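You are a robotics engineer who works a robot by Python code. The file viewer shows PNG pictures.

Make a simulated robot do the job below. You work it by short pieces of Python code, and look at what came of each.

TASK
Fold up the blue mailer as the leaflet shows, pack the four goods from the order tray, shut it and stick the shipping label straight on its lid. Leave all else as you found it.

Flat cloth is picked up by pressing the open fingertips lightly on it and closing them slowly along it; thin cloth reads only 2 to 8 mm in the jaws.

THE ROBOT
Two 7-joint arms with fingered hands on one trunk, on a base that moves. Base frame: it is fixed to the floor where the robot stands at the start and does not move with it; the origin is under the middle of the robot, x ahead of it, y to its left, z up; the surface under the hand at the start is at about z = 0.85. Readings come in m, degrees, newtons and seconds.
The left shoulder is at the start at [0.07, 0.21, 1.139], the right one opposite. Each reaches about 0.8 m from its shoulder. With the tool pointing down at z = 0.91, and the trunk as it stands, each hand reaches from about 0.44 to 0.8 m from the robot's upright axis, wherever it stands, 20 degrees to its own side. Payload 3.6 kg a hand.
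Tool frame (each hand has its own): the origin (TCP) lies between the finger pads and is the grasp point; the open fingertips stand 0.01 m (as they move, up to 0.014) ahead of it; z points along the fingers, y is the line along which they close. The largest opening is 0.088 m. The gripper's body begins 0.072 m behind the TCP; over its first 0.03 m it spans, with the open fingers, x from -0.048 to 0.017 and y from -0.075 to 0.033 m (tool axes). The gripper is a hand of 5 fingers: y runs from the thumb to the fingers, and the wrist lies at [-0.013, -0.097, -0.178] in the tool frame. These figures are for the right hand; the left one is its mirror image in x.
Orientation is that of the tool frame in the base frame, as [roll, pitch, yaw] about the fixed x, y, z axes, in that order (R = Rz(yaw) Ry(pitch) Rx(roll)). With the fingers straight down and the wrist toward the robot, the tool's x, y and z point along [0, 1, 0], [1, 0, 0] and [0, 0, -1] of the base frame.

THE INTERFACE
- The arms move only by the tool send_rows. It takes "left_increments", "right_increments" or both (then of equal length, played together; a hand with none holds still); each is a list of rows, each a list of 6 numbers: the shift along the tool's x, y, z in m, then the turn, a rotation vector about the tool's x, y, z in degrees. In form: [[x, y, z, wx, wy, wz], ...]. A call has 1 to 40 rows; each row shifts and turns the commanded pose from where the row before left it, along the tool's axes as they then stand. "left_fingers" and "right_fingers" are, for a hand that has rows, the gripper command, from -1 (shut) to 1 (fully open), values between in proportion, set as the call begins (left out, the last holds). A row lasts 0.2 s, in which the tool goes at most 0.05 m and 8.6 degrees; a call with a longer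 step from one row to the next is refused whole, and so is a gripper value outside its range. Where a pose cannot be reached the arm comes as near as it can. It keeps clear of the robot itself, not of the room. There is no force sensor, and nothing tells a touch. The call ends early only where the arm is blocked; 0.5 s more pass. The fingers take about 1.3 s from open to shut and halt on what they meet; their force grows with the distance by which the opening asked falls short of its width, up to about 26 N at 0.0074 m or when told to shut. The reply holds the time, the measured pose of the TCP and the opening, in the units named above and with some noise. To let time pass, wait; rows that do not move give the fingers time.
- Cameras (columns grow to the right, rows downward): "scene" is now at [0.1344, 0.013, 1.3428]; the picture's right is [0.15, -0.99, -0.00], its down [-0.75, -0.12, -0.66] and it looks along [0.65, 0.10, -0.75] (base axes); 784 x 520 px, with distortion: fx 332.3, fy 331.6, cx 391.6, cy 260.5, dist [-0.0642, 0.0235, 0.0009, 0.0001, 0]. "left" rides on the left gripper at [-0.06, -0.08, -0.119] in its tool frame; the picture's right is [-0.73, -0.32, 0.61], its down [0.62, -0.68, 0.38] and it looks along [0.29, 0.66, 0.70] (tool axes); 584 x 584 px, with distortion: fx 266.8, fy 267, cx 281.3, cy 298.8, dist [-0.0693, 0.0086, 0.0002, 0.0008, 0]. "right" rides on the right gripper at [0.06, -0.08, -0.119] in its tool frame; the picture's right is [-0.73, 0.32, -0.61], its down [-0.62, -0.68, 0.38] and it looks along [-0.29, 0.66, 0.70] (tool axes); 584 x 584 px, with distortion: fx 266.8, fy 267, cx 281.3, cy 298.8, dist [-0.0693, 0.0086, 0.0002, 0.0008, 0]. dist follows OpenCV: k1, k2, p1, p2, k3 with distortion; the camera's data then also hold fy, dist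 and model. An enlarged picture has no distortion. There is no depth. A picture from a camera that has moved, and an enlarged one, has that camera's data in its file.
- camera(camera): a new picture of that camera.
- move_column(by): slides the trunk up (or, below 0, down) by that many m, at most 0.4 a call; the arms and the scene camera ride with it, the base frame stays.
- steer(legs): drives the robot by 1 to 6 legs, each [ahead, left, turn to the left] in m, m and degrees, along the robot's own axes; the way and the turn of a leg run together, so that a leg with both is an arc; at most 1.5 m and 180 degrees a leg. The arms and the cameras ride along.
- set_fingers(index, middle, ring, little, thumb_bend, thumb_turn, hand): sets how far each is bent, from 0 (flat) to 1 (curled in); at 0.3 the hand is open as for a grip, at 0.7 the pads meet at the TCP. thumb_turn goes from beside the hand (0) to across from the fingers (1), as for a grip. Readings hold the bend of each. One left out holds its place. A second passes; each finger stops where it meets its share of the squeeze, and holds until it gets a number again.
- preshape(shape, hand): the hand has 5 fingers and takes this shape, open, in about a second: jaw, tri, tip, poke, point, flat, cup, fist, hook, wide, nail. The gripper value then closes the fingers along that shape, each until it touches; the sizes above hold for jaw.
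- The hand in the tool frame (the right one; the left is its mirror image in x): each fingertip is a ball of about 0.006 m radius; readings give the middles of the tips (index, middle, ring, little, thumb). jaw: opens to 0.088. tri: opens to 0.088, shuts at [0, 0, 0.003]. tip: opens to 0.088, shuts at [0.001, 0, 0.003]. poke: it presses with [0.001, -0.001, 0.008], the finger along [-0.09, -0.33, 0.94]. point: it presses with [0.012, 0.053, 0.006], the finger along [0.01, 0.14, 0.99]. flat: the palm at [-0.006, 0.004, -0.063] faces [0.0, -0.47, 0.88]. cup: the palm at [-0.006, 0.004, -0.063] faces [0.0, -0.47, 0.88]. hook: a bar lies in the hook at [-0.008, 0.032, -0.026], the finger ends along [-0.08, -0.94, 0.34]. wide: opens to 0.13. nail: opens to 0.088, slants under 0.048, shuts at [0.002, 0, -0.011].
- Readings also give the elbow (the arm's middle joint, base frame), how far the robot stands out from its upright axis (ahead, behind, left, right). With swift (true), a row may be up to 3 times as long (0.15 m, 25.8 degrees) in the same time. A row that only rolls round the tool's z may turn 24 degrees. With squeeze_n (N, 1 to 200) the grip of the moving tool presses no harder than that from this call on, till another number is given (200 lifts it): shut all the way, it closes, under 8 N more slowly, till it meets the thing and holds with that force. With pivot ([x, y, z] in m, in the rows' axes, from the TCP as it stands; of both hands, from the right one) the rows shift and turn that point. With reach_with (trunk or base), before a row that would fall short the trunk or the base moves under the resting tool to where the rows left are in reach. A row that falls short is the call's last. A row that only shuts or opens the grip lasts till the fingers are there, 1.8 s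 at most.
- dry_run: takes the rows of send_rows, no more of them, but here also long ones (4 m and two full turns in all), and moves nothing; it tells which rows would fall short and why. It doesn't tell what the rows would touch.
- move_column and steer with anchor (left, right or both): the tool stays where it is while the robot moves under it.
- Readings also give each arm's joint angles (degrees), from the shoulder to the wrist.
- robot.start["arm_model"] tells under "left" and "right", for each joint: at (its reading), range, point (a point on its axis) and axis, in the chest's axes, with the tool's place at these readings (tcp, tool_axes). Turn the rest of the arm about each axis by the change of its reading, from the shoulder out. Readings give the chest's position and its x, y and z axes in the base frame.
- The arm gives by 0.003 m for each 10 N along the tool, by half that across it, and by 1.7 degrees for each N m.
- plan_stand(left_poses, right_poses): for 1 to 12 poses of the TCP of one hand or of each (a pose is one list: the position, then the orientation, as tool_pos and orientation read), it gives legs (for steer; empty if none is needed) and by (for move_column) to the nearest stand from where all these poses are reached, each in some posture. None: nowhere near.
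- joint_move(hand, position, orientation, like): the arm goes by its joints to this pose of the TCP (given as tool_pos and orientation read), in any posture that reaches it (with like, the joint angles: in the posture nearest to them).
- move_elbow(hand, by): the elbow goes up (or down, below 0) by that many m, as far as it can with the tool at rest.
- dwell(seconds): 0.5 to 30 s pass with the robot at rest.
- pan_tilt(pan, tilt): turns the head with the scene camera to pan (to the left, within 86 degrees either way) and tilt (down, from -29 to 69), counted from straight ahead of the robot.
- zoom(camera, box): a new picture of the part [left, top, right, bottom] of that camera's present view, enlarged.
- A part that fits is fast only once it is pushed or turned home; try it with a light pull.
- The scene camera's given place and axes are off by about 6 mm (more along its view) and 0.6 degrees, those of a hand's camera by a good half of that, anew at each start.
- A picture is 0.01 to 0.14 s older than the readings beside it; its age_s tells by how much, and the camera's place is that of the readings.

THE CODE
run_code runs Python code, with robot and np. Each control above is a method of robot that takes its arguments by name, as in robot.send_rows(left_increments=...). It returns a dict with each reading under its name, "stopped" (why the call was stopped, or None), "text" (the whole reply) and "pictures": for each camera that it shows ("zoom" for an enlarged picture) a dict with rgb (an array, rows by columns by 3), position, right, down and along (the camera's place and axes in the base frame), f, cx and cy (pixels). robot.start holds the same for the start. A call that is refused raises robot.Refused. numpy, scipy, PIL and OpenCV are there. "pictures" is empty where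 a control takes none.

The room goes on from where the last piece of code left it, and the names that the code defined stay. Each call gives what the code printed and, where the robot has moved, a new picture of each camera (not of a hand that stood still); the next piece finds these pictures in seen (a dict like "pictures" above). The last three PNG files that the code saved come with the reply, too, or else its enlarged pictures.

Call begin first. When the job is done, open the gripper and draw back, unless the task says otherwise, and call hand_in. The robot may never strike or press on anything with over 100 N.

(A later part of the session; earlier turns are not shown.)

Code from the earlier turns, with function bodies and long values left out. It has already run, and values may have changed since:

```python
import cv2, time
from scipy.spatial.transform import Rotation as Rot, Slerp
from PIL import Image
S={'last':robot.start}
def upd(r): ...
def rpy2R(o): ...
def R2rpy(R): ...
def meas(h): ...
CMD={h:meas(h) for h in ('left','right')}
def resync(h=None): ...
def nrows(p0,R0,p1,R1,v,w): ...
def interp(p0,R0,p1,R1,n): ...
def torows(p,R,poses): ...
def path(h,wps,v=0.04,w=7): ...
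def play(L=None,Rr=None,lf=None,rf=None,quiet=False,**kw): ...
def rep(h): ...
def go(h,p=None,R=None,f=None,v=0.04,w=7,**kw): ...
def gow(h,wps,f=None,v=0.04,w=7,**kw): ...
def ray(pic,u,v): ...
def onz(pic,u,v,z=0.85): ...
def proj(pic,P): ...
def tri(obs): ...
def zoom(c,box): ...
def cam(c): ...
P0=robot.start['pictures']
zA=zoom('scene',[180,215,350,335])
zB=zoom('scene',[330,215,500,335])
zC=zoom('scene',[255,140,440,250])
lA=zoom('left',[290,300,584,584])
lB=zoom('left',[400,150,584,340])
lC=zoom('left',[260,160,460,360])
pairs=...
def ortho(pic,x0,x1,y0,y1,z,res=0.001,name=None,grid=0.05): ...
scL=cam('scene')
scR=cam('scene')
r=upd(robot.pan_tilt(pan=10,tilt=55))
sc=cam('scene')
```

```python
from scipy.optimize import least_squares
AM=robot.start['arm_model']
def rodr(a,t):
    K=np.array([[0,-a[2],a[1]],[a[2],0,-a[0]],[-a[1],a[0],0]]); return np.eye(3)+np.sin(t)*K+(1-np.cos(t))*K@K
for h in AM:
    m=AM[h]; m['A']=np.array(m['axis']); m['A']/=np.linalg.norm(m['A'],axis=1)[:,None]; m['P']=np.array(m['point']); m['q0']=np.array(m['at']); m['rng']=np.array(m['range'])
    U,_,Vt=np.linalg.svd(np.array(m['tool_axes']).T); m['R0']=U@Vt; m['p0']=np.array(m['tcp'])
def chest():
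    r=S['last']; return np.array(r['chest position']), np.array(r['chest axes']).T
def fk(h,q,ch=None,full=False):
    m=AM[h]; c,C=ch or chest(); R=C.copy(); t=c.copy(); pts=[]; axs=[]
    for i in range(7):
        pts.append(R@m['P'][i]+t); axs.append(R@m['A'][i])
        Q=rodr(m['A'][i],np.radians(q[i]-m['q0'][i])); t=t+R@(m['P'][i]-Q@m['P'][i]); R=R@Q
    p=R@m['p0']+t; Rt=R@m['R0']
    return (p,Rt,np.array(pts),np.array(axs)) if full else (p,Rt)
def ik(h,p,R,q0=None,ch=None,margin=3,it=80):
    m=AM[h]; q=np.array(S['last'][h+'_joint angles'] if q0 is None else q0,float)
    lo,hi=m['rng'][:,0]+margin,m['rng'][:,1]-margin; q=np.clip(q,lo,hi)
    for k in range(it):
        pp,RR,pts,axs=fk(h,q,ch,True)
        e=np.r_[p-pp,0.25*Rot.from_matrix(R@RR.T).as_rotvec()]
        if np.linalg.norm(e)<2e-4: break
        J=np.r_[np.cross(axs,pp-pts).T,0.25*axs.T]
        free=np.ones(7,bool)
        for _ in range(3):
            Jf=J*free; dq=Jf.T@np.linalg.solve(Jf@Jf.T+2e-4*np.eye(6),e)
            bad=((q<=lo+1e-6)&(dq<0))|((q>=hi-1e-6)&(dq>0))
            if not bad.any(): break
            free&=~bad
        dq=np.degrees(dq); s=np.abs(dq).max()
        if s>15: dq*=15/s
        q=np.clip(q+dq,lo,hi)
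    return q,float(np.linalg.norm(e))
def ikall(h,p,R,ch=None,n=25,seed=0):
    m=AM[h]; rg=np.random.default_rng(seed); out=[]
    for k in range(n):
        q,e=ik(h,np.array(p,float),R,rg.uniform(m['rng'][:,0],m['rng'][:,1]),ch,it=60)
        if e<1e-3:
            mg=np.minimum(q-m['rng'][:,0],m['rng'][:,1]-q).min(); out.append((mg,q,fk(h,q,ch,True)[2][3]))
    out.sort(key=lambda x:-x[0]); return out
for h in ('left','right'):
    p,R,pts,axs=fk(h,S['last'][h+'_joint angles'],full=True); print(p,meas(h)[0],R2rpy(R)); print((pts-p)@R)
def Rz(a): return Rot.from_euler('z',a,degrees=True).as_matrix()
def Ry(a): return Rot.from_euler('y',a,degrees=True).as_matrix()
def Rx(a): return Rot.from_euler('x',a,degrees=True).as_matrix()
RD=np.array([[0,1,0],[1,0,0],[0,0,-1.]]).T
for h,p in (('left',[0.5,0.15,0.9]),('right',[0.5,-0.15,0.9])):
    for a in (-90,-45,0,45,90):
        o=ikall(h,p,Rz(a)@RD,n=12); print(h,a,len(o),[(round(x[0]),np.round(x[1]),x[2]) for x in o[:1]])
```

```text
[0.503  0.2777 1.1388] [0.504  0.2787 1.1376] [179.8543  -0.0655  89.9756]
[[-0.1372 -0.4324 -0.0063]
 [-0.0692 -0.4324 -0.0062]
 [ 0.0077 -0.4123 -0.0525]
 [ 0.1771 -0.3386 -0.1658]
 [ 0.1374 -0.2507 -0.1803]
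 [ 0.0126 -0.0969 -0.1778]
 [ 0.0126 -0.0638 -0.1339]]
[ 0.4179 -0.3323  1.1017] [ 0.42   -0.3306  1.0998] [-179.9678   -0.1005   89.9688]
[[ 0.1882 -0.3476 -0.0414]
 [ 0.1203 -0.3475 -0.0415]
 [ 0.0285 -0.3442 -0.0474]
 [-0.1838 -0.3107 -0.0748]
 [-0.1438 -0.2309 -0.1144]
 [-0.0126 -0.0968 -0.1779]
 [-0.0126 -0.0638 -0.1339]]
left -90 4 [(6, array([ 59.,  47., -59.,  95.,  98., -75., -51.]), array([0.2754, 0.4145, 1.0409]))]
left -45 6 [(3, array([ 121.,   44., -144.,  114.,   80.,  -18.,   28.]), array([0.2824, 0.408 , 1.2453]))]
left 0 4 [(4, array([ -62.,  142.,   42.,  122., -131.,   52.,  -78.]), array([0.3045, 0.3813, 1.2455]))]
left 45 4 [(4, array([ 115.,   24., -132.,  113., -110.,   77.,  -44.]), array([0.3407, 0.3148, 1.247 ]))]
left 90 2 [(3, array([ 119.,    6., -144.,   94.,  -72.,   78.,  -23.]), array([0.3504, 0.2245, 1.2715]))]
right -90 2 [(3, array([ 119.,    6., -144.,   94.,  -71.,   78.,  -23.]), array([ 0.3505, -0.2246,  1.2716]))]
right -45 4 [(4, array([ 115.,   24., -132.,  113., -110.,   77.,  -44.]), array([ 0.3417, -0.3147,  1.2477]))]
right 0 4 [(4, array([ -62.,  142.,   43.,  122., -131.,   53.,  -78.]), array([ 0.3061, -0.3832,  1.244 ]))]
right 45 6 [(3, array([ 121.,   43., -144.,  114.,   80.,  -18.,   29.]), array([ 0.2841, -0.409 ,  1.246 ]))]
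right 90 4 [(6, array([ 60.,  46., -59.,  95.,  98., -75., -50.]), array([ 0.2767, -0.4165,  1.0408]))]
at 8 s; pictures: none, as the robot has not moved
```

```python
print('rack posts',onz(sc,165,280,0.0),onz(scL,197,268,0.3),onz(scL,197,268,0.0),onz(scL,390,258,0.0))
r=upd(robot.move_column(by=0.15)); resync()
print(r['text'])
for h,p in (('left',[0.42,0.2,1.10]),('right',[0.42,-0.2,1.10]),('left',[0.48,0.12,0.90])):
    o=ikall(h,p,Rz(-30 if h=='left' else 30)@RD,n=30)
    for x in o[:8]: print(h,round(x[0]),np.round(x[1]),x[2])
```

```text
rack posts [0.7422 1.2343 0.    ] [-0.1585  1.3823  0.3   ] [-0.2307  1.7551  0.    ] [0.7706 1.2691 0.    ]
t: 10.8
left_tool_pos: [0.5057, 0.2795, 1.2873]
left_orientation: [-180.0, 0.1, 90.0]
left_opening: 0.0878
left_shape: jaw
left_bend: [0.3, 0.3, 0.3, 0.3, 0.3, 0.97]
left_fingertips: [[-0.0049, 0.0488, 0.002], [0.0088, 0.05, 0.0025], [0.0228, 0.0502, -0.0007], [0.0356, 0.0483, -0.0161], [0.0001, -0.0502, 0.0005]]
left_joint angles: [-23.3, 123.3, 39.6, 111.3, 97.0, -61.5, 45.8]
left_elbow: [0.1634, 0.4535, 1.455]
right_tool_pos: [0.4202, -0.3309, 1.2509]
right_orientation: [-179.8, -0.1, 90.0]
right_opening: 0.0877
right_shape: jaw
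right_bend: [0.3, 0.3, 0.3, 0.3, 0.3, 0.97]
right_fingertips: [[0.0049, 0.0497, 0.0012], [-0.0093, 0.0506, 0.003], [-0.0218, 0.0501, -0.0001], [-0.0357, 0.0475, -0.0167], [0.0, -0.05, 0.0009]]
right_joint angles: [155.9, 85.5, -128.7, 127.9, -94.4, 80.8, -137.9]
right_elbow: [0.1049, -0.5127, 1.3263]
trunk travel left (down, up): [-0.829, 0.111]
robot x, y, heading: [-0.0005, -0.0012, 0.2]
stands out: [0.569, 0.267, 0.534, 0.583]
chest position: [0.0032, 0.0005, 1.293]
chest axes: [[1.0, 0.0, -0.0019], [0.0, 1.0, 0.0003], [0.0019, -0.0003, 1.0]]
head pan, tilt: [9.9, 55.1]
left 8 [  44.   70.  -43.  136. -116.   70. -149.] [0.1736 0.4909 1.2186]
left 8 [-31. 129.  15. 136.  58. -25.  63.] [0.195  0.4447 1.4498]
left 5 [ -27.  142.    7.  136. -143.   15.  -90.] [0.2061 0.3978 1.4967]
left 3 [ 135.   67. -144.  136.   65.  -41.   47.] [0.1833 0.4859 1.3726]
left 3 [ -27.  144.    6.  136. -149.   13.  -82.] [0.208  0.389  1.5033]
left 3 [-63. 107.  57. 136.  66. -49.  42.] [0.179  0.4962 1.3312]
left 3 [  32.   63.  -28.  136. -118.   78. -153.] [0.1738 0.4769 1.1784]
left 3 [ 32.  63. -28. 136.  62. -78.  27.] [0.1738 0.4769 1.1784]
right 8 [  44.   70.  -43.  136. -116.   70. -149.] [ 0.1733 -0.4907  1.2183]
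right 8 [-30. 129.  15. 136.  59. -25.  63.] [ 0.1946 -0.4445  1.4498]
right 5 [ -27.  142.    7.  136. -143.   15.  -90.] [ 0.2057 -0.3973  1.4969]
right 3 [ 135.   67. -144.  136.   65.  -41.   47.] [ 0.1827 -0.486   1.3718]
right 3 [ -27.  144.    5.  136. -149.   13.  -82.] [ 0.2077 -0.3885  1.5034]
right 3 [-63. 107.  57. 136.  66. -49.  42.] [ 0.1785 -0.4962  1.3305]
right 3 [  32.   63.  -28.  136. -118.   78. -153.] [ 0.1735 -0.4768  1.1784]
right 3 [ 32.  63. -28. 136.  62. -78.  27.] [ 0.1735 -0.4768  1.1783]
left 17 [  40.   46.  -68.  108. -147.   53. -145.] [0.2285 0.4107 1.1207]
left 16 [  34.   43.  -60.  108. -148.   56. -150.] [0.2152 0.4031 1.1015]
left 12 [  78.   44. -116.  108. -152.   38. -111.] [0.2993 0.4067 1.2305]
left 12 [ 12.  25. -28. 108.  26. -69.   4.] [0.1558 0.3264 1.021 ]
left 11 [ 11.  22. -25. 108.  25. -70.   1.] [0.1511 0.3158 1.0153]
left 4 [  96.   32. -143.  108.   14.  -31.  102.] [0.3402 0.3588 1.3005]
left 4 [   7.   10.  -14.  108. -160.   76.  168.] [0.1329 0.2584 0.9955]
left 3 [   7.   11.  -15.  108. -160.   75.  169.] [0.1337 0.2619 0.9963]
at 11 s; pictures: scene, right, left
```

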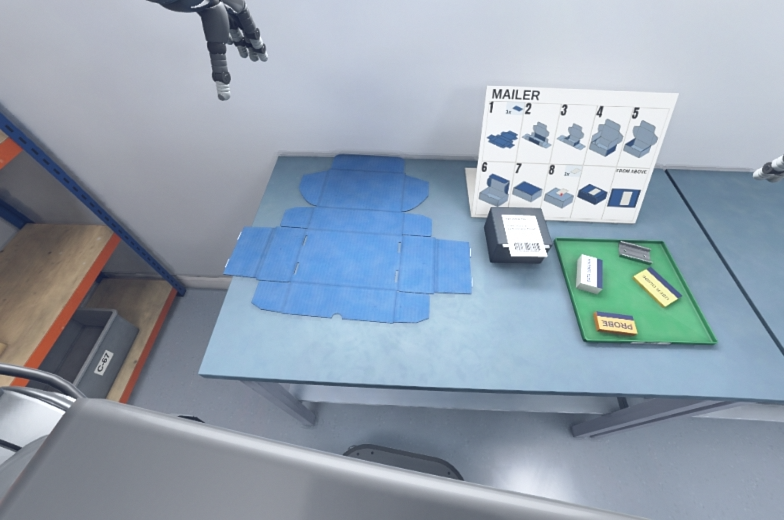

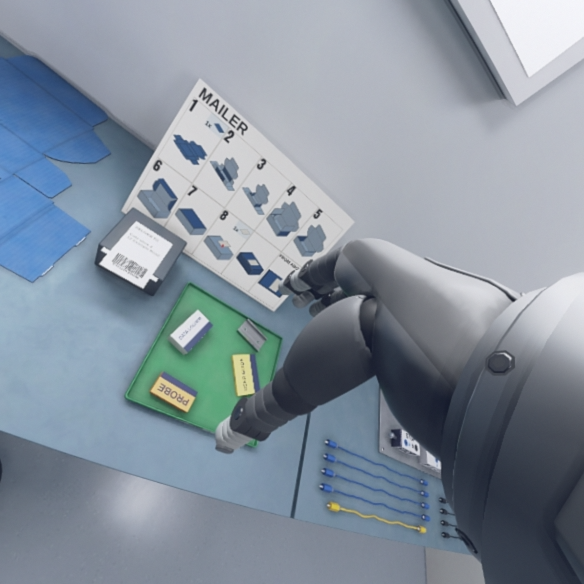

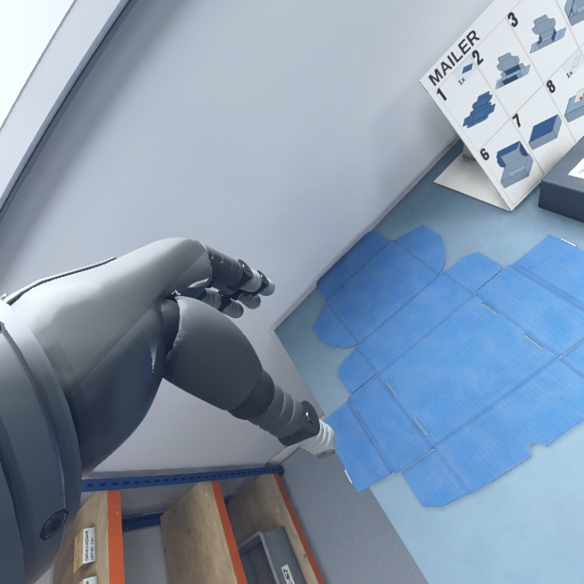

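```python
def jm(h,p,R,like=None):
    a=dict(hand=h,position=[float(x) for x in p],orientation=[float(x) for x in R2rpy(R)])
    if like is not None: a['like']=[float(x) for x in like]
    r=upd(robot.joint_move(**a)); CMD[h]=(np.array(p,float),R)
    if r['stopped']: print('STOPPED',r['stopped']); resync(h)
    rep(h); print(r[h+'_joint angles']); return r
QN=[50,50,-70,108,40,-55,35]
for h,s in (('left',1),('right',-1)):
    p=np.array([0.54,0.24*s,1.10]); R=Rz(-25*s)@RD@Rx(-15)
    q,e=ik(h,p,R,QN); print(q,e,R[:,2])
    try: jm(h,p,R,q)
    except robot.Refused as ex: print(ex)
```

```text
[ 56.9551  69.6618 -60.213  116.2694  58.8953 -44.7558  26.5329] 0.0001349357916408173 [ 0.2346 -0.1094 -0.9659]
left pos [0.5402 0.2404 1.1007] err mm [0.2 0.4 0.7] rot err [-0.  -0.  -0.1] open 0.0876 t 14.2
[55.2, 69.6, -57.9, 116.6, 59.1, -45.3, 25.9]
[ 56.9647  69.7512 -60.2214 116.2244  59.0016 -44.712   26.3787] 0.00013917963945843696 [ 0.2346  0.1094 -0.9659]
right pos [ 0.54   -0.2395  1.0998] err mm [ 0.   0.5 -0.2] rot err [-0.1  0.3 -0.1] open 0.0878 t 17.4
[59.5, 70.5, -63.0, 116.9, 58.9, -44.3, 27.6]
at 17 s; pictures: scene, right, left
```

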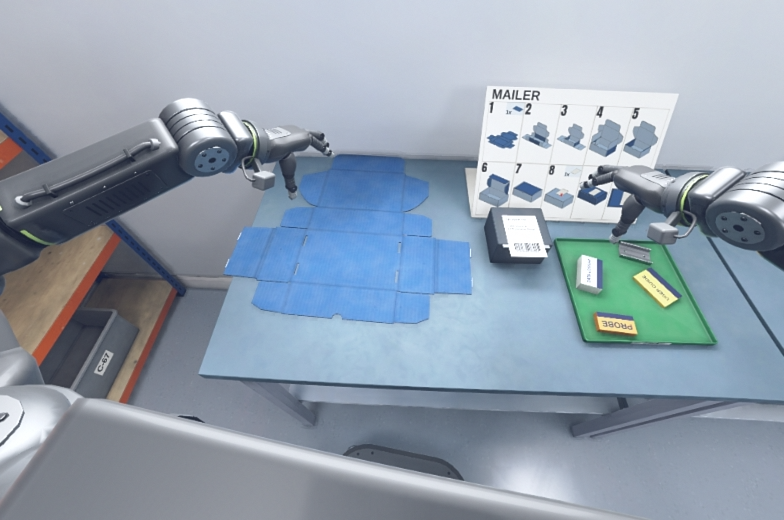

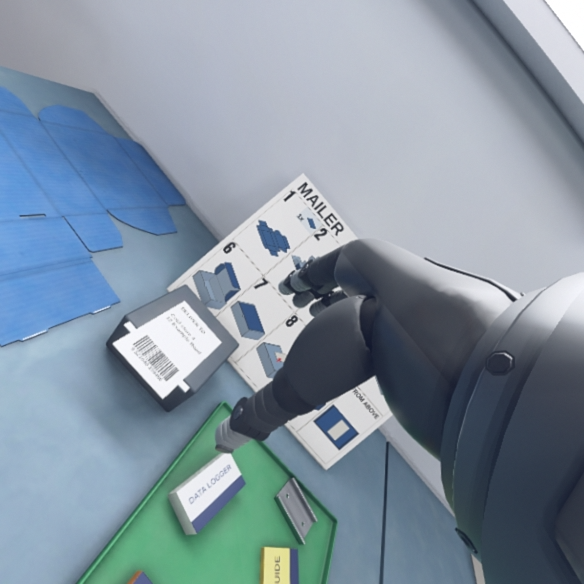

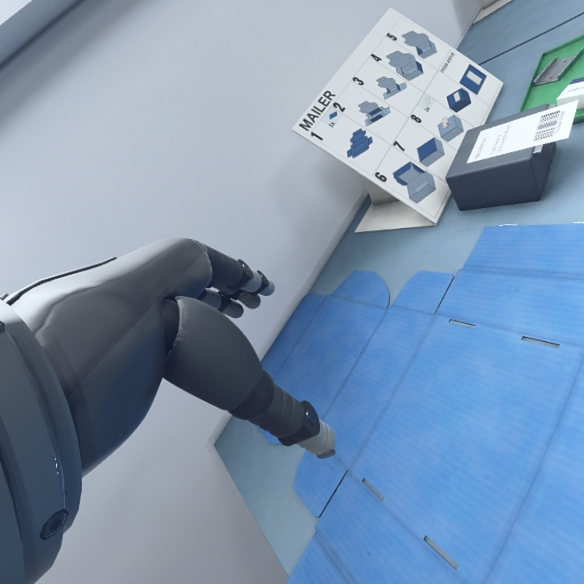

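```python
r=upd(robot.steer(legs=[[-0.01,0.15,4.4]])); resync(); print(r['stopped'],r['robot x, y, heading'],r['chest position'])
r=upd(robot.pan_tilt(pan=0,tilt=55))
CAL=[]
def snap(cs=('scene','left','right')):
    for c in cs:
        p=cam(c); p['cam']=c; CAL.append(p)
snap()
```

```text
None [-0.0146, 0.1486, 4.3] [-0.0138, 0.1513, 1.2929]
at 20 s; pictures: scene, right, left
```

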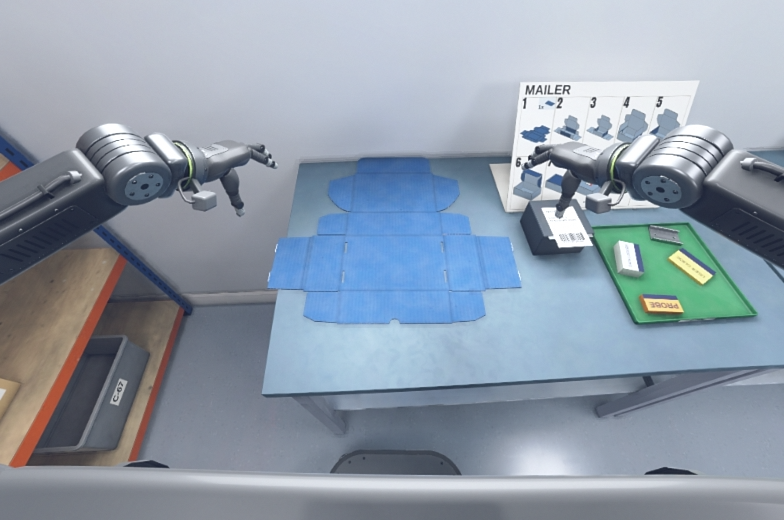

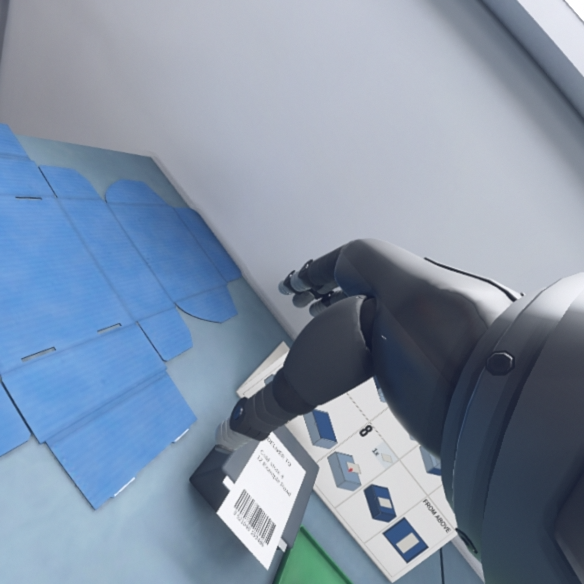

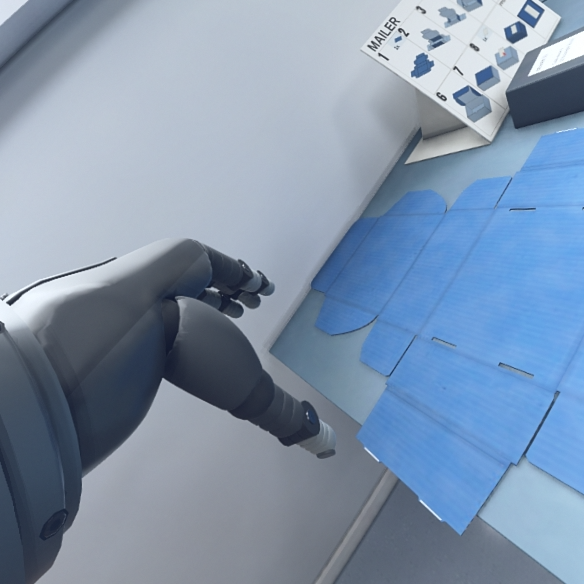

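```python
YAW=4.5; C0=np.array([0.548,0.195,0.85]); RB=Rz(YAW)
def W(u,v,z): return C0+RB@np.array([u,v,z])
def ori(h,yaw=0,tilt=0,roll=0):
    # yaw>0: hand points inward (toward the other arm); tilt>0: fingers tip back toward the wrist side; roll about tool y
    s=1 if h=='left' else -1
    return RB@Rz(-yaw*s)@RD@Rx(tilt)@Ry(roll*s)
poses=[(-0.08,0.10,0.17,10,0,0),(-0.03,0.10,0.15,55,10,0),(0.03,0.14,0.16,80,10,0),(-0.02,0.05,0.20,35,15,-15),(-0.05,0.0,0.17,-10,10,10),(-0.06,0.16,0.13,5,-10,0)]
for h,s in (('left',1),('right',-1)):
    for u,v,z,y,t,ro in poses:
        go(h,W(u,v*s,z),ori(h,y,t,ro)); robot.dwell(seconds=0.5); snap([h])
    go(h,W(-0.03,0.28*s,0.25),ori(h,25,-15))
ims=[cv2.resize(p['rgb'],(292,292)) for p in CAL[3:]]
Image.fromarray(np.vstack([np.hstack(ims[i:i+4]) for i in (0,4,8)])).save('a.png')
```

```text
left pos [0.4634 0.2871 1.0205] err mm [ 3.  -1.3  0.5] rot err [0.4 0.2 0.2] open 0.0876 t 22.1
left pos [0.5119 0.2914 1.0006] err mm [ 1.7 -0.9  0.6] rot err [0.1 0.2 0.2] open 0.0876 t 24.7
left pos [0.568  0.3348 1.0113] err mm [ 1.1 -2.1  1.3] rot err [0.  0.2 0.1] open 0.0876 t 26.7
left pos [0.5261 0.2418 1.0506] err mm [ 2.  -1.5  0.6] rot err [ 0.3 -0.3 -0. ] open 0.0876 t 29.5
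left pos [0.501  0.1893 1.0226] err mm [ 2.8 -1.8  2.6] rot err [-0.1  0.1  0.1] open 0.0876 t 32.1
left pos [0.4772 0.3487 0.9823] err mm [ 1.6 -1.1  2.3] rot err [ 0.   0.3 -0. ] open 0.0876 t 34.2
left pos [0.4966 0.4695 1.1001] err mm [ 0.5 -2.3  0.1] rot err [ 0.1  0.3 -0. ] open 0.0876 t 36.3
right pos [0.4743 0.0868 1.0208] err mm [-1.8 -2.2  0.8] rot err [-0.   0.1 -0.1] open 0.0878 t 38.0
right pos [0.5249 0.0897 0.9996] err mm [-1.  -3.3 -0.4] rot err [ 0.3 -0.3  0. ] open 0.0878 t 41.3
right pos [0.5872 0.0562 1.0099] err mm [-1.7 -1.6 -0.1] rot err [ 0.1  0.1 -0. ] open 0.0878 t 43.5
right pos [0.5311 0.1426 1.0496] err mm [-0.9 -1.  -0.4] rot err [-0.2  0.1 -0.1] open 0.0878 t 46.2
right pos [0.4976 0.1887 1.0219] err mm [-0.6 -2.4  1.9] rot err [0. 0. 0.] open 0.0878 t 48.7
right pos [0.5007 0.0286 0.9808] err mm [-0.  -2.2  0.8] rot err [ 0.1 -0.1  0.2] open 0.0878 t 50.9
right pos [ 0.5391 -0.089   1.1012] err mm [-1.  -2.5  1.2] rot err [0.1 0.  0. ] open 0.0878 t 53.1
at 53 s; pictures: scene, right, left, a.png
```

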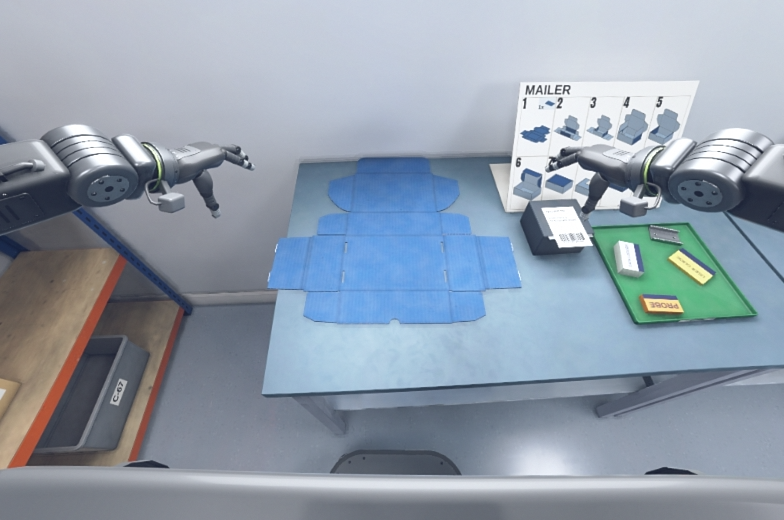

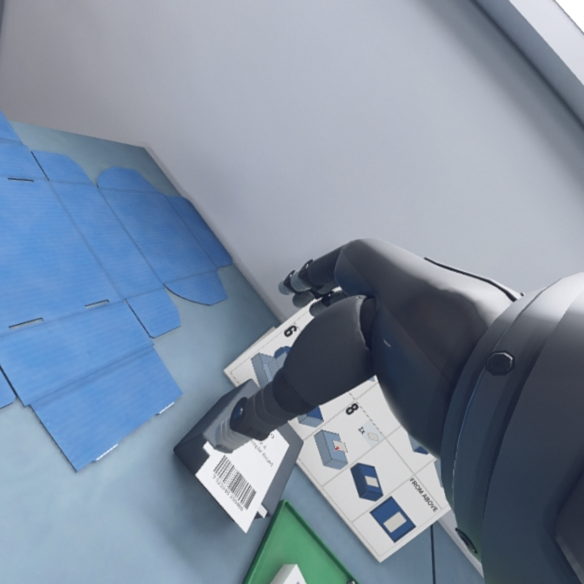

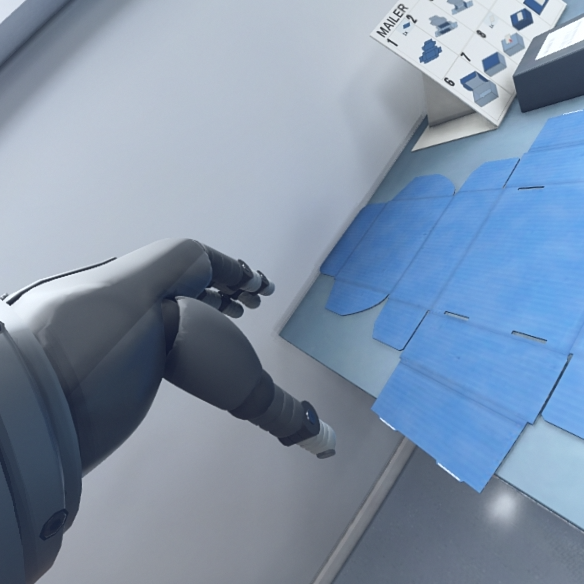

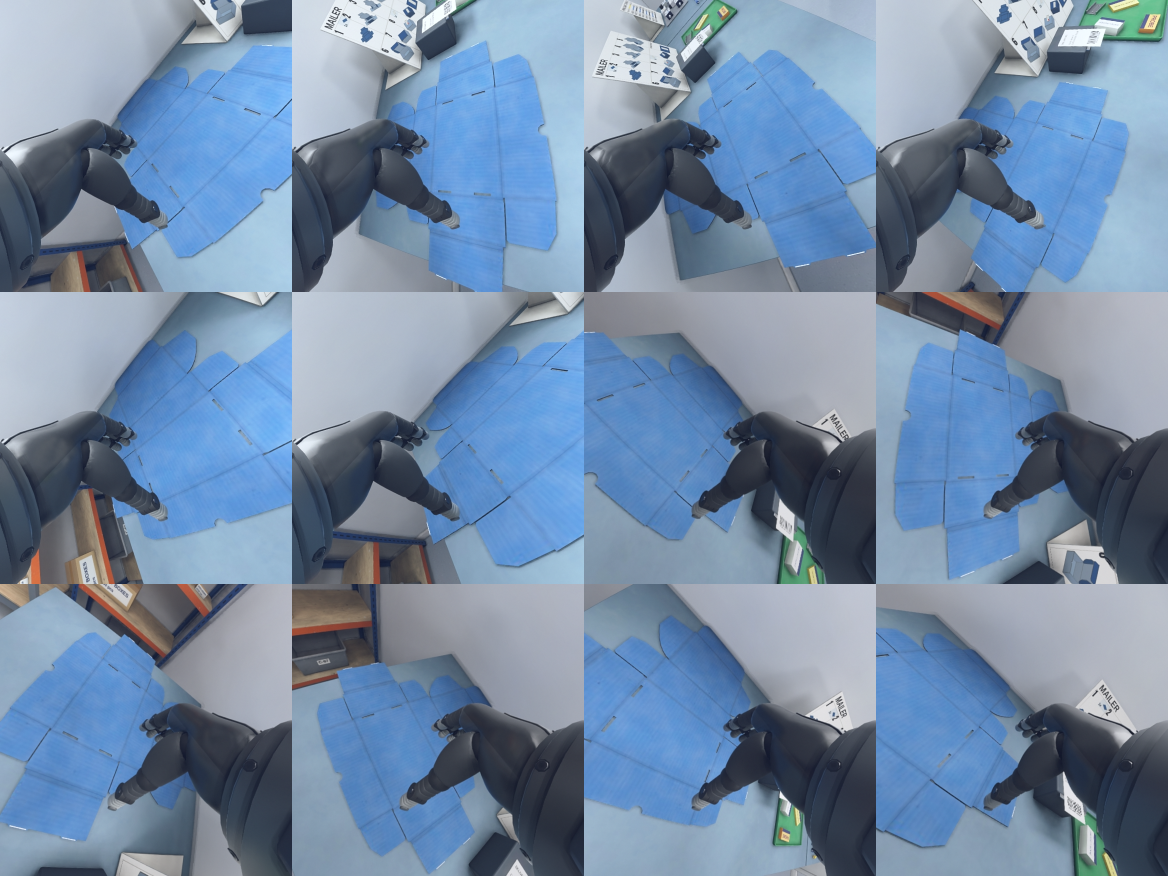

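```python
snap()
for k,p in P0.items():
    p=dict(p); p['cam']=k; CAL.append(p)
def orthoB(pic,u0,u1,v0,v1,z,res=0.0005,img=None):
    us=np.arange(u1,u0,-res); vs=np.arange(v1,v0,-res)
    U,V=np.meshgrid(us,vs,indexing='ij')
    P=C0+np.stack([U.ravel(),V.ravel(),np.full(U.size,z)],1)@RB.T
    uv=proj(pic,P).reshape(U.shape+(2,)).astype(np.float32)
    uv[(((P-pic['position'])@pic['along'])/np.linalg.norm(P-pic['position'],axis=1)<0.45).reshape(U.shape)]=-10
    return cv2.remap(np.ascontiguousarray(pic['rgb']) if img is None else img,uv[...,0],uv[...,1],cv2.INTER_LINEAR)
def blue(rgb):
    a=rgb.astype(np.float32); return (a[...,2]-a[...,0]).astype(np.float32)
ref=CAL[15]; print(ref['cam'])
feat=[(-0.042,0.114),(0.043,0.114),(-0.042,-0.114),(0.043,-0.114),(-0.15,0),(-0.14,0.185),(-0.14,-0.185),(-0.08,0.198),(-0.08,-0.198),(0.08,0.198),(0.08,-0.198),(-0.075,0.28),(-0.075,-0.28),(0.075,0.28),(0.075,-0.28),(0.16,0.125),(0.16,-0.125),(0.14,0.185),(0.14,-0.185),(0.285,0.18),(0.285,-0.18)]
OBS=[]
for j,(u,v) in enumerate(feat):
    T=orthoB(ref,u-0.024,u+0.024,v-0.024,v+0.024,0.003,img=blue(ref['rgb']))
    for i,p in enumerate(CAL):
        I=orthoB(p,u-0.048,u+0.048,v-0.048,v+0.048,0.003,img=blue(p['rgb']))
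        I=cv2.GaussianBlur(I,(0,0),2.0); T2=cv2.GaussianBlur(T,(0,0),1.0)
        m=cv2.matchTemplate(I,T2,cv2.TM_CCOEFF_NORMED); _,mx,_,(c,r_)=cv2.minMaxLoc(m)
        if mx>0.80 and 0<c<m.shape[1]-1 and 0<r_<m.shape[0]-1:
            du=(48-r_)*0.0005; dv=(48-c)*0.0005
            px=proj(p,W(u+du,v+dv,0.003))[0]
            if 8<px[0]<p['rgb'].shape[1]-8 and 8<px[1]<p['rgb'].shape[0]-8: OBS.append((i,j,px,mx))
print(len(OBS),np.bincount([o[0] for o in OBS]),np.bincount([o[1] for o in OBS]))
def corr(pic,x):
    q=dict(pic); M=np.stack([pic['right'],pic['down'],pic['along']],1); U,_,Vt=np.linalg.svd(M); M=U@Vt
    q['position']=pic['position']+M@x[:3]; M=M@Rot.from_rotvec(x[3:]).as_matrix()
    q['right'],q['down'],q['along']=M.T; return q
names=['scene','left','right']
def unpack(x): return {n:x[6*k:6*k+6] for k,n in enumerate(names)}, x[18], x[19:].reshape(-1,2)
def res(x):
    cx,z,F=unpack(x); out=[]
    pics=[corr(p,cx[p['cam']]) for p in CAL]
    for i in range(len(CAL)):
        oo=[o for o in OBS if o[0]==i]
        if oo: out.append((proj(pics[i],[W(*F[o[1]],z) for o in oo])-np.array([o[2] for o in oo])).ravel())
    out.append(np.concatenate([np.r_[cx[n][:3]/0.005,cx[n][3:]/0.01]*0.5 for n in names]))
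    out.append(((F-np.array(feat))/0.1).ravel())
    return np.concatenate(out)
x0=np.r_[np.zeros(18),0.003,np.array(feat).ravel()]
sol=least_squares(res,x0,loss='soft_l1',f_scale=0.7,x_scale=0.01)
CX,zt,F=unpack(sol.x)
print('median res px',np.median(np.abs(res(x0))),np.median(np.abs(sol.fun)),np.percentile(np.abs(sol.fun),90))
for n in names: print(n,CX[n][:3]*1000,np.degrees(CX[n][3:]))
print('top z',0.85+zt)
```

```text
scene
305 [21 15 14 13 18 15 16 11 14 12 16 16 15  8 11 21 15 11 21  6 16] [14 17 14 19 13 12 11 13 10 16 17 12 12 14 16 15 15 18 18 15 14]
median res px 5.634165386179134 0.2656188591301998 1.0468400286824364
scene [-5.6778  3.3053  2.7367] [-0.3419 -0.5351 -0.4046]
left [2.2221 0.0088 2.5244] [ 0.0092  0.1977 -0.0567]
right [ 5.6378  1.1072 -0.4847] [-0.1142  0.0779 -0.0885]
top z 0.85333485673197
at 53 s; pictures: none, as the robot has not moved
```

```python
def zoom(c,box): 
    p=corr(robot.zoom(camera=c,box=[float(x) for x in box])['pictures']['zoom'],CX[c]); p['cam']=c; return p
def cam(c):
    p=corr(robot.camera(camera=c)['pictures'][c],CX[c]); p['cam']=c; return p
def sn(c): return corr(seen[c],CX[c])
def B(P): return (np.array(P)-C0)@RB
def gridB(im,u0,u1,v0,v1,res,grid=0.02):
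    im=im.copy()
    for x in np.arange(np.ceil(u0/grid)*grid,u1,grid):
        r=int(round((u1-x)/res)); im[r:r+1,::5]=(255,255,0); cv2.putText(im,'%d'%round(x*1000),(2,r-2),0,0.4,(255,0,0),1)
    for y in np.arange(np.ceil(v0/grid)*grid,v1,grid):
        c=int(round((v1-y)/res)); im[::5,c:c+1]=(255,255,0); cv2.putText(im,'%d'%round(y*1000),(c+1,12),0,0.35,(255,0,0),1)
    return im
zz=zoom('scene',[255,148,535,334])
im=orthoB(zz,-0.18,0.41,-0.30,0.31,0.0033)
Image.fromarray(gridB(im,-0.18,0.41,-0.30,0.31,0.0005)).save('a.png')
```

```text
at 53 s; pictures: a.png
```

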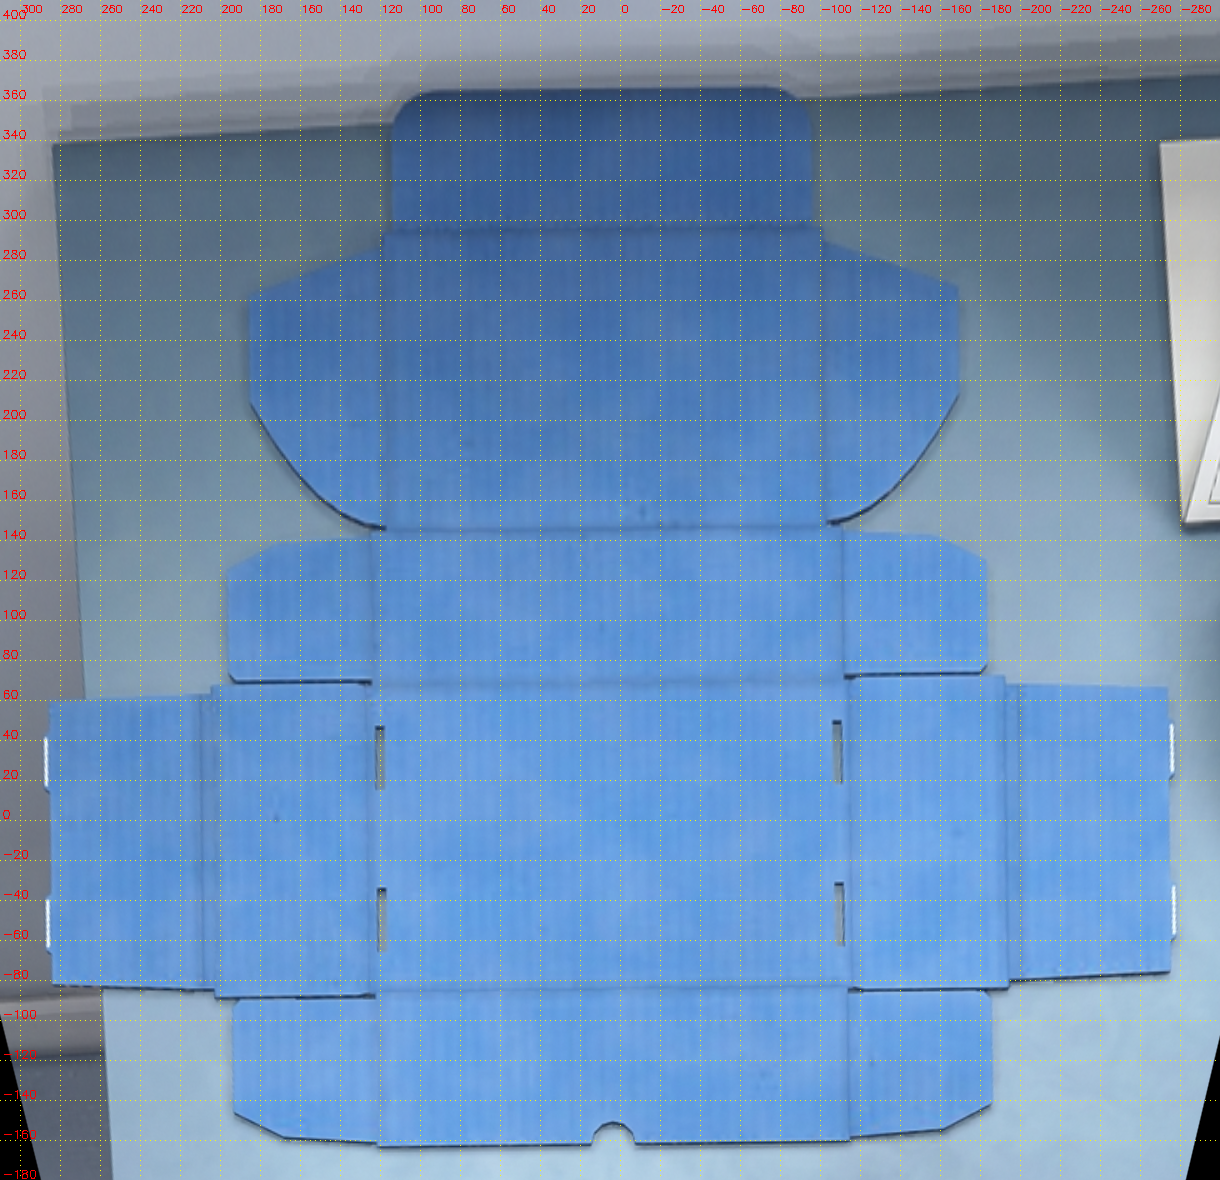

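```python
C0=W(-0.0077,0.0054,0); YAW=5.3; RB=Rz(YAW); print(C0)
C00,RB0=C0.copy(),RB.copy()
# right hand shown side-on to the left hand's camera and scene camera
go('right',W(-0.02,0.0,0.20),ori('right',70,0),quiet=True)
go('left',W(-0.10,0.20,0.12),ori('left',20,-10),quiet=True)
def sf(h,**k): return upd(robot.set_fingers(hand=h,**k))
def ps(h,s): return upd(robot.preshape(hand=h,shape=s))
def tips(h): 
    p,R=meas(h); return p+np.array(S['last'][h+'_fingertips'])@R.T
def zoomat(c,P,half=40,asp=None):
    pic=cam(c); u,v=proj(pic,P)[0]; Hh,Ww=pic['rgb'].shape[:2]; asp=Ww/Hh
    hw=half*asp; u=np.clip(u,hw,Ww-hw); v=np.clip(v,half,Hh-half)
    return zoom(c,[u-hw,v-half,u+hw,v+half])
ims=[]
for s in ['jaw','nail','point','poke','flat','hook']:
    r=ps('right',s); print(s,r['right_bend'],r['right_fingertips'])
    p,R=meas('right'); z=zoomat('scene',p+R@[0,0,-0.05],55); ims.append(cv2.resize(z['rgb'],(588,390)))
Image.fromarray(np.vstack([np.hstack(ims[i:i+2]) for i in (0,2,4)])).save('a.png')
```

```text
[0.5399 0.1998 0.85  ]
jaw [0.3, 0.3, 0.3, 0.3, 0.3, 0.97] [[0.0049, 0.0497, 0.0012], [-0.0093, 0.0506, 0.003], [-0.0218, 0.0501, -0.0001], [-0.0357, 0.0475, -0.0167], [0.0, -0.05, 0.0009]]
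nail [0.31, 0.92, 0.92, 0.92, 0.33, 0.97] [[-0.0005, 0.0471, 0.0012], [-0.0072, -0.0031, -0.0381], [-0.0211, -0.0058, -0.0432], [-0.0316, -0.0072, -0.0472], [0.0, -0.05, 0.0009]]
point [0.28, 0.98, 0.98, 0.96, 1.0, 0.59] [[0.0124, 0.0541, -0.0013], [-0.0085, -0.0058, -0.0462], [-0.0206, -0.0087, -0.0497], [-0.0318, -0.0085, -0.0522], [0.0157, 0.0282, -0.0235]]
poke [0.69, 0.91, 0.92, 0.92, 1.0, 0.93] [[0.0011, 0.004, 0.0035], [-0.0074, -0.003, -0.0369], [-0.021, -0.0058, -0.0424], [-0.0317, -0.0067, -0.0468], [0.0097, 0.0008, -0.0318]]
flat [0.02, 0.03, 0.03, 0.16, 0.35, 0.23] [[0.0088, 0.0778, -0.017], [-0.0095, 0.0857, -0.0127], [-0.027, 0.0792, -0.0161], [-0.0468, 0.0553, -0.0233], [0.0367, 0.0449, -0.0389]]
hook [0.56, 0.49, 0.55, 0.61, 0.74, 0.13] [[0.007, 0.0301, -0.0116], [-0.008, 0.0334, -0.0068], [-0.0235, 0.0279, -0.012], [-0.0402, 0.0219, -0.023], [0.0407, 0.0436, -0.0354]]
at 65 s; pictures: scene, right, left, a.png
```

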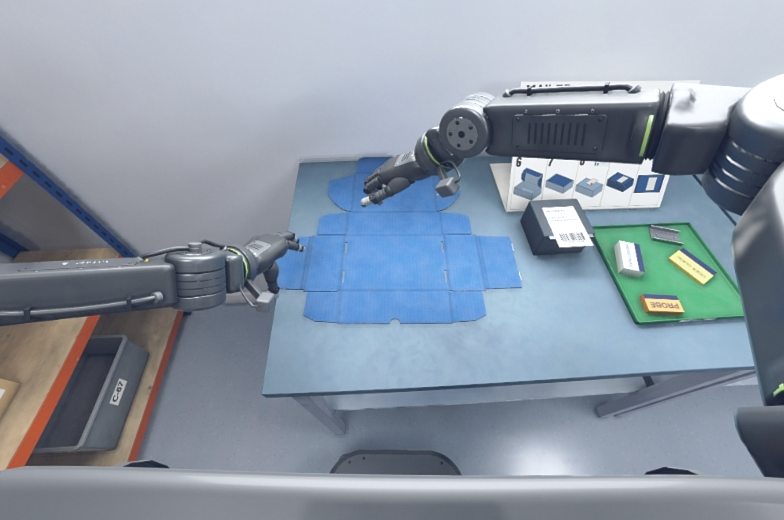

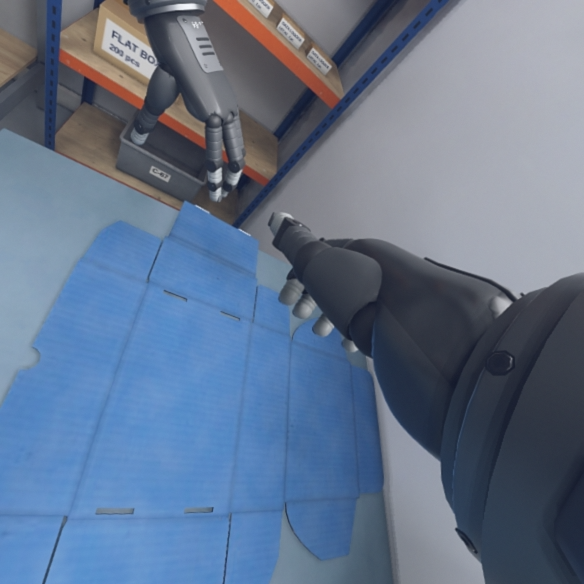

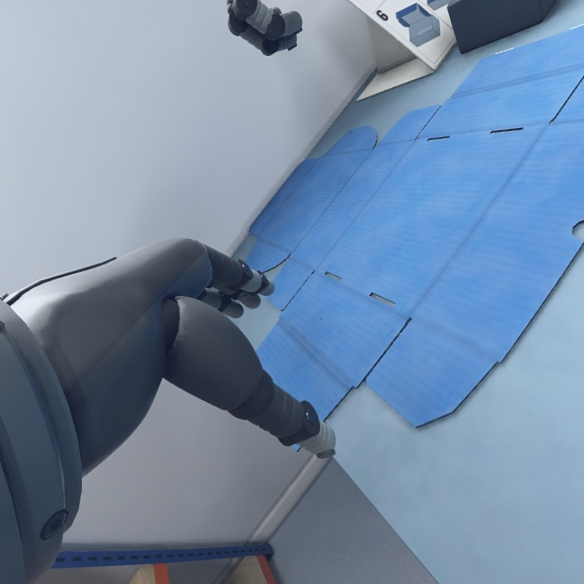

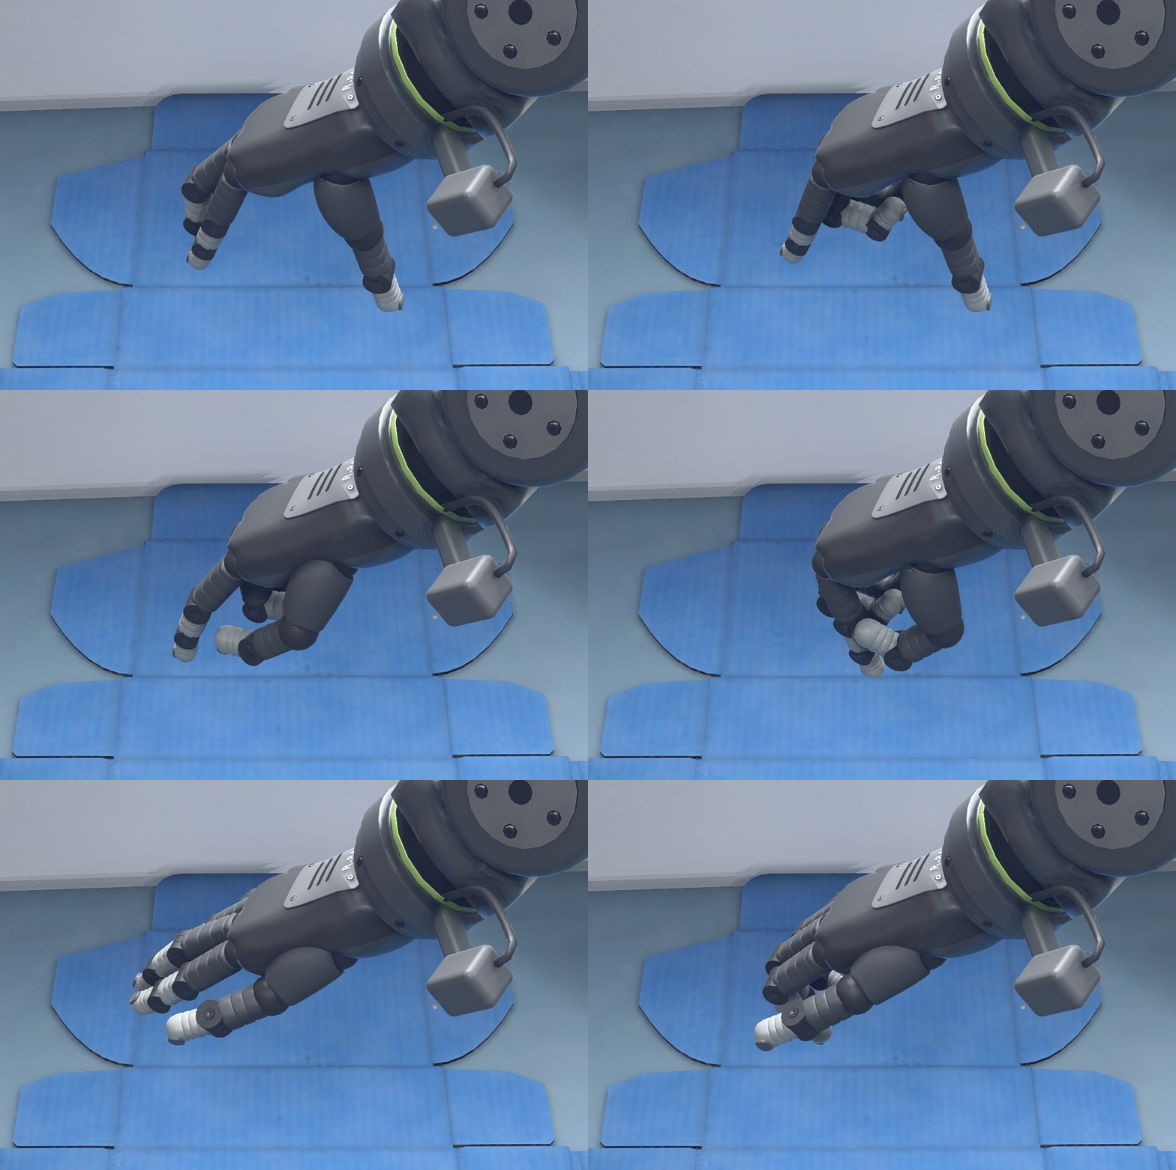

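```python
ps('right','nail')
Pp=W(-0.03,-0.02,0.22); o=cam('scene')['position']; xa=(o-(Pp+np.array([0.0,0,0.03]))); xa/=np.linalg.norm(xa)
ya=RB@np.array([0,1,0.]); ya-=xa*(xa@ya); ya/=np.linalg.norm(ya); Rs=np.stack([xa,ya,np.cross(xa,ya)],1)@Rx(-20)
print(Rs, ik('right',Pp,Rs))
go('right',Pp,Rs)
def handview(h,c='scene',res=0.0004,x=0.0,box=(-0.13,0.10,-0.17,0.025)):
    p,R=meas(h); z=zoomat(c,p+R@[0,-0.015,-0.07],62)
    ys=np.arange(box[1],box[0],-res); zs=np.arange(box[2],box[3],res); Z,Y=np.meshgrid(zs,ys,indexing='ij')
    uv=proj(z,p+np.stack([np.full(Y.size,x),Y.ravel(),Z.ravel()],1)@R.T).reshape(Y.shape+(2,)).astype(np.float32)
    im=cv2.remap(np.ascontiguousarray(z['rgb']),uv[...,0],uv[...,1],cv2.INTER_LINEAR)
    for y in np.arange(-0.12,0.1,0.02):
        c_=int(round((box[1]-y)/res)); im[::5,c_:c_+1]=(255,255,0); cv2.putText(im,'%d'%round(y*1000),(c_+1,12),0,0.35,(255,0,0),1)
    for zz in np.arange(-0.16,0.03,0.02):
        r_=int(round((zz-box[2])/res)); im[r_:r_+1,::5]=(255,255,0); cv2.putText(im,'%d'%round(zz*1000),(1,r_-2),0,0.35,(255,0,0),1)
    for t in S['last'][h+'_fingertips']: cv2.circle(im,(int((box[1]-t[1])/res),int((t[2]-box[2])/res)),2,(255,0,0),-1)
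    return im
def grip(h,f,n=1,**kw):
    P=[CMD[h]]*n
    return play(L=P,lf=f,quiet=True,**kw) if h=='left' else play(Rr=P,rf=f,quiet=True,**kw)
ims=[]
for f in (1,0.3,-0.1,-0.7):
    r=grip('right',f); print(f,r['right_opening'],r['right_bend'],r['right_fingertips']); ims.append(handview('right'))
Image.fromarray(np.vstack([np.hstack(ims[i:i+2]) for i in (0,2)])).save('a.png')
```

```text
[[-0.7224  0.1804 -0.6675]
 [-0.0203  0.9594  0.2812]
 [ 0.6912  0.2167 -0.6894]] (array([  81.3971,   17.6679, -101.599 ,   46.6748,  161.    ,  -78.    ,  -52.6967]), 0.0011105694847466574)
right pos [0.5117 0.1757 1.0702] err mm [-0.2 -1.4  0.2] rot err [ 0.3 -0.2  0. ] open 0.0804 t 68.0
1 0.0804 [0.31, 0.93, 0.95, 0.96, 0.35, 0.97] [[-0.0001, 0.0479, 0.0034], [-0.0075, -0.0025, -0.0385], [-0.021, -0.0055, -0.0463], [-0.0307, -0.007, -0.0525], [0.0005, -0.0498, 0.0014]]
0.3 0.0575 [0.48, 0.93, 0.95, 0.96, 0.38, 1.0] [[0.0005, 0.0336, -0.0053], [-0.0077, -0.0026, -0.0406], [-0.021, -0.0055, -0.0463], [-0.0307, -0.007, -0.0525], [0.0005, -0.0341, -0.0064]]
-0.1 0.0403 [0.6, 0.93, 0.95, 0.96, 0.39, 1.0] [[0.0005, 0.0256, -0.01], [-0.0071, -0.003, -0.0392], [-0.021, -0.0055, -0.0463], [-0.03, -0.0073, -0.0517], [0.0008, -0.0258, -0.0119]]
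-0.7 0.0124 [0.73, 0.93, 0.95, 0.96, 0.5, 1.0] [[0.0034, 0.013, -0.0105], [-0.0075, -0.0037, -0.0408], [-0.021, -0.0055, -0.0463], [-0.031, -0.0068, -0.0522], [0.0021, -0.0129, -0.0104]]
at 75 s; pictures: scene, right, a.png
```

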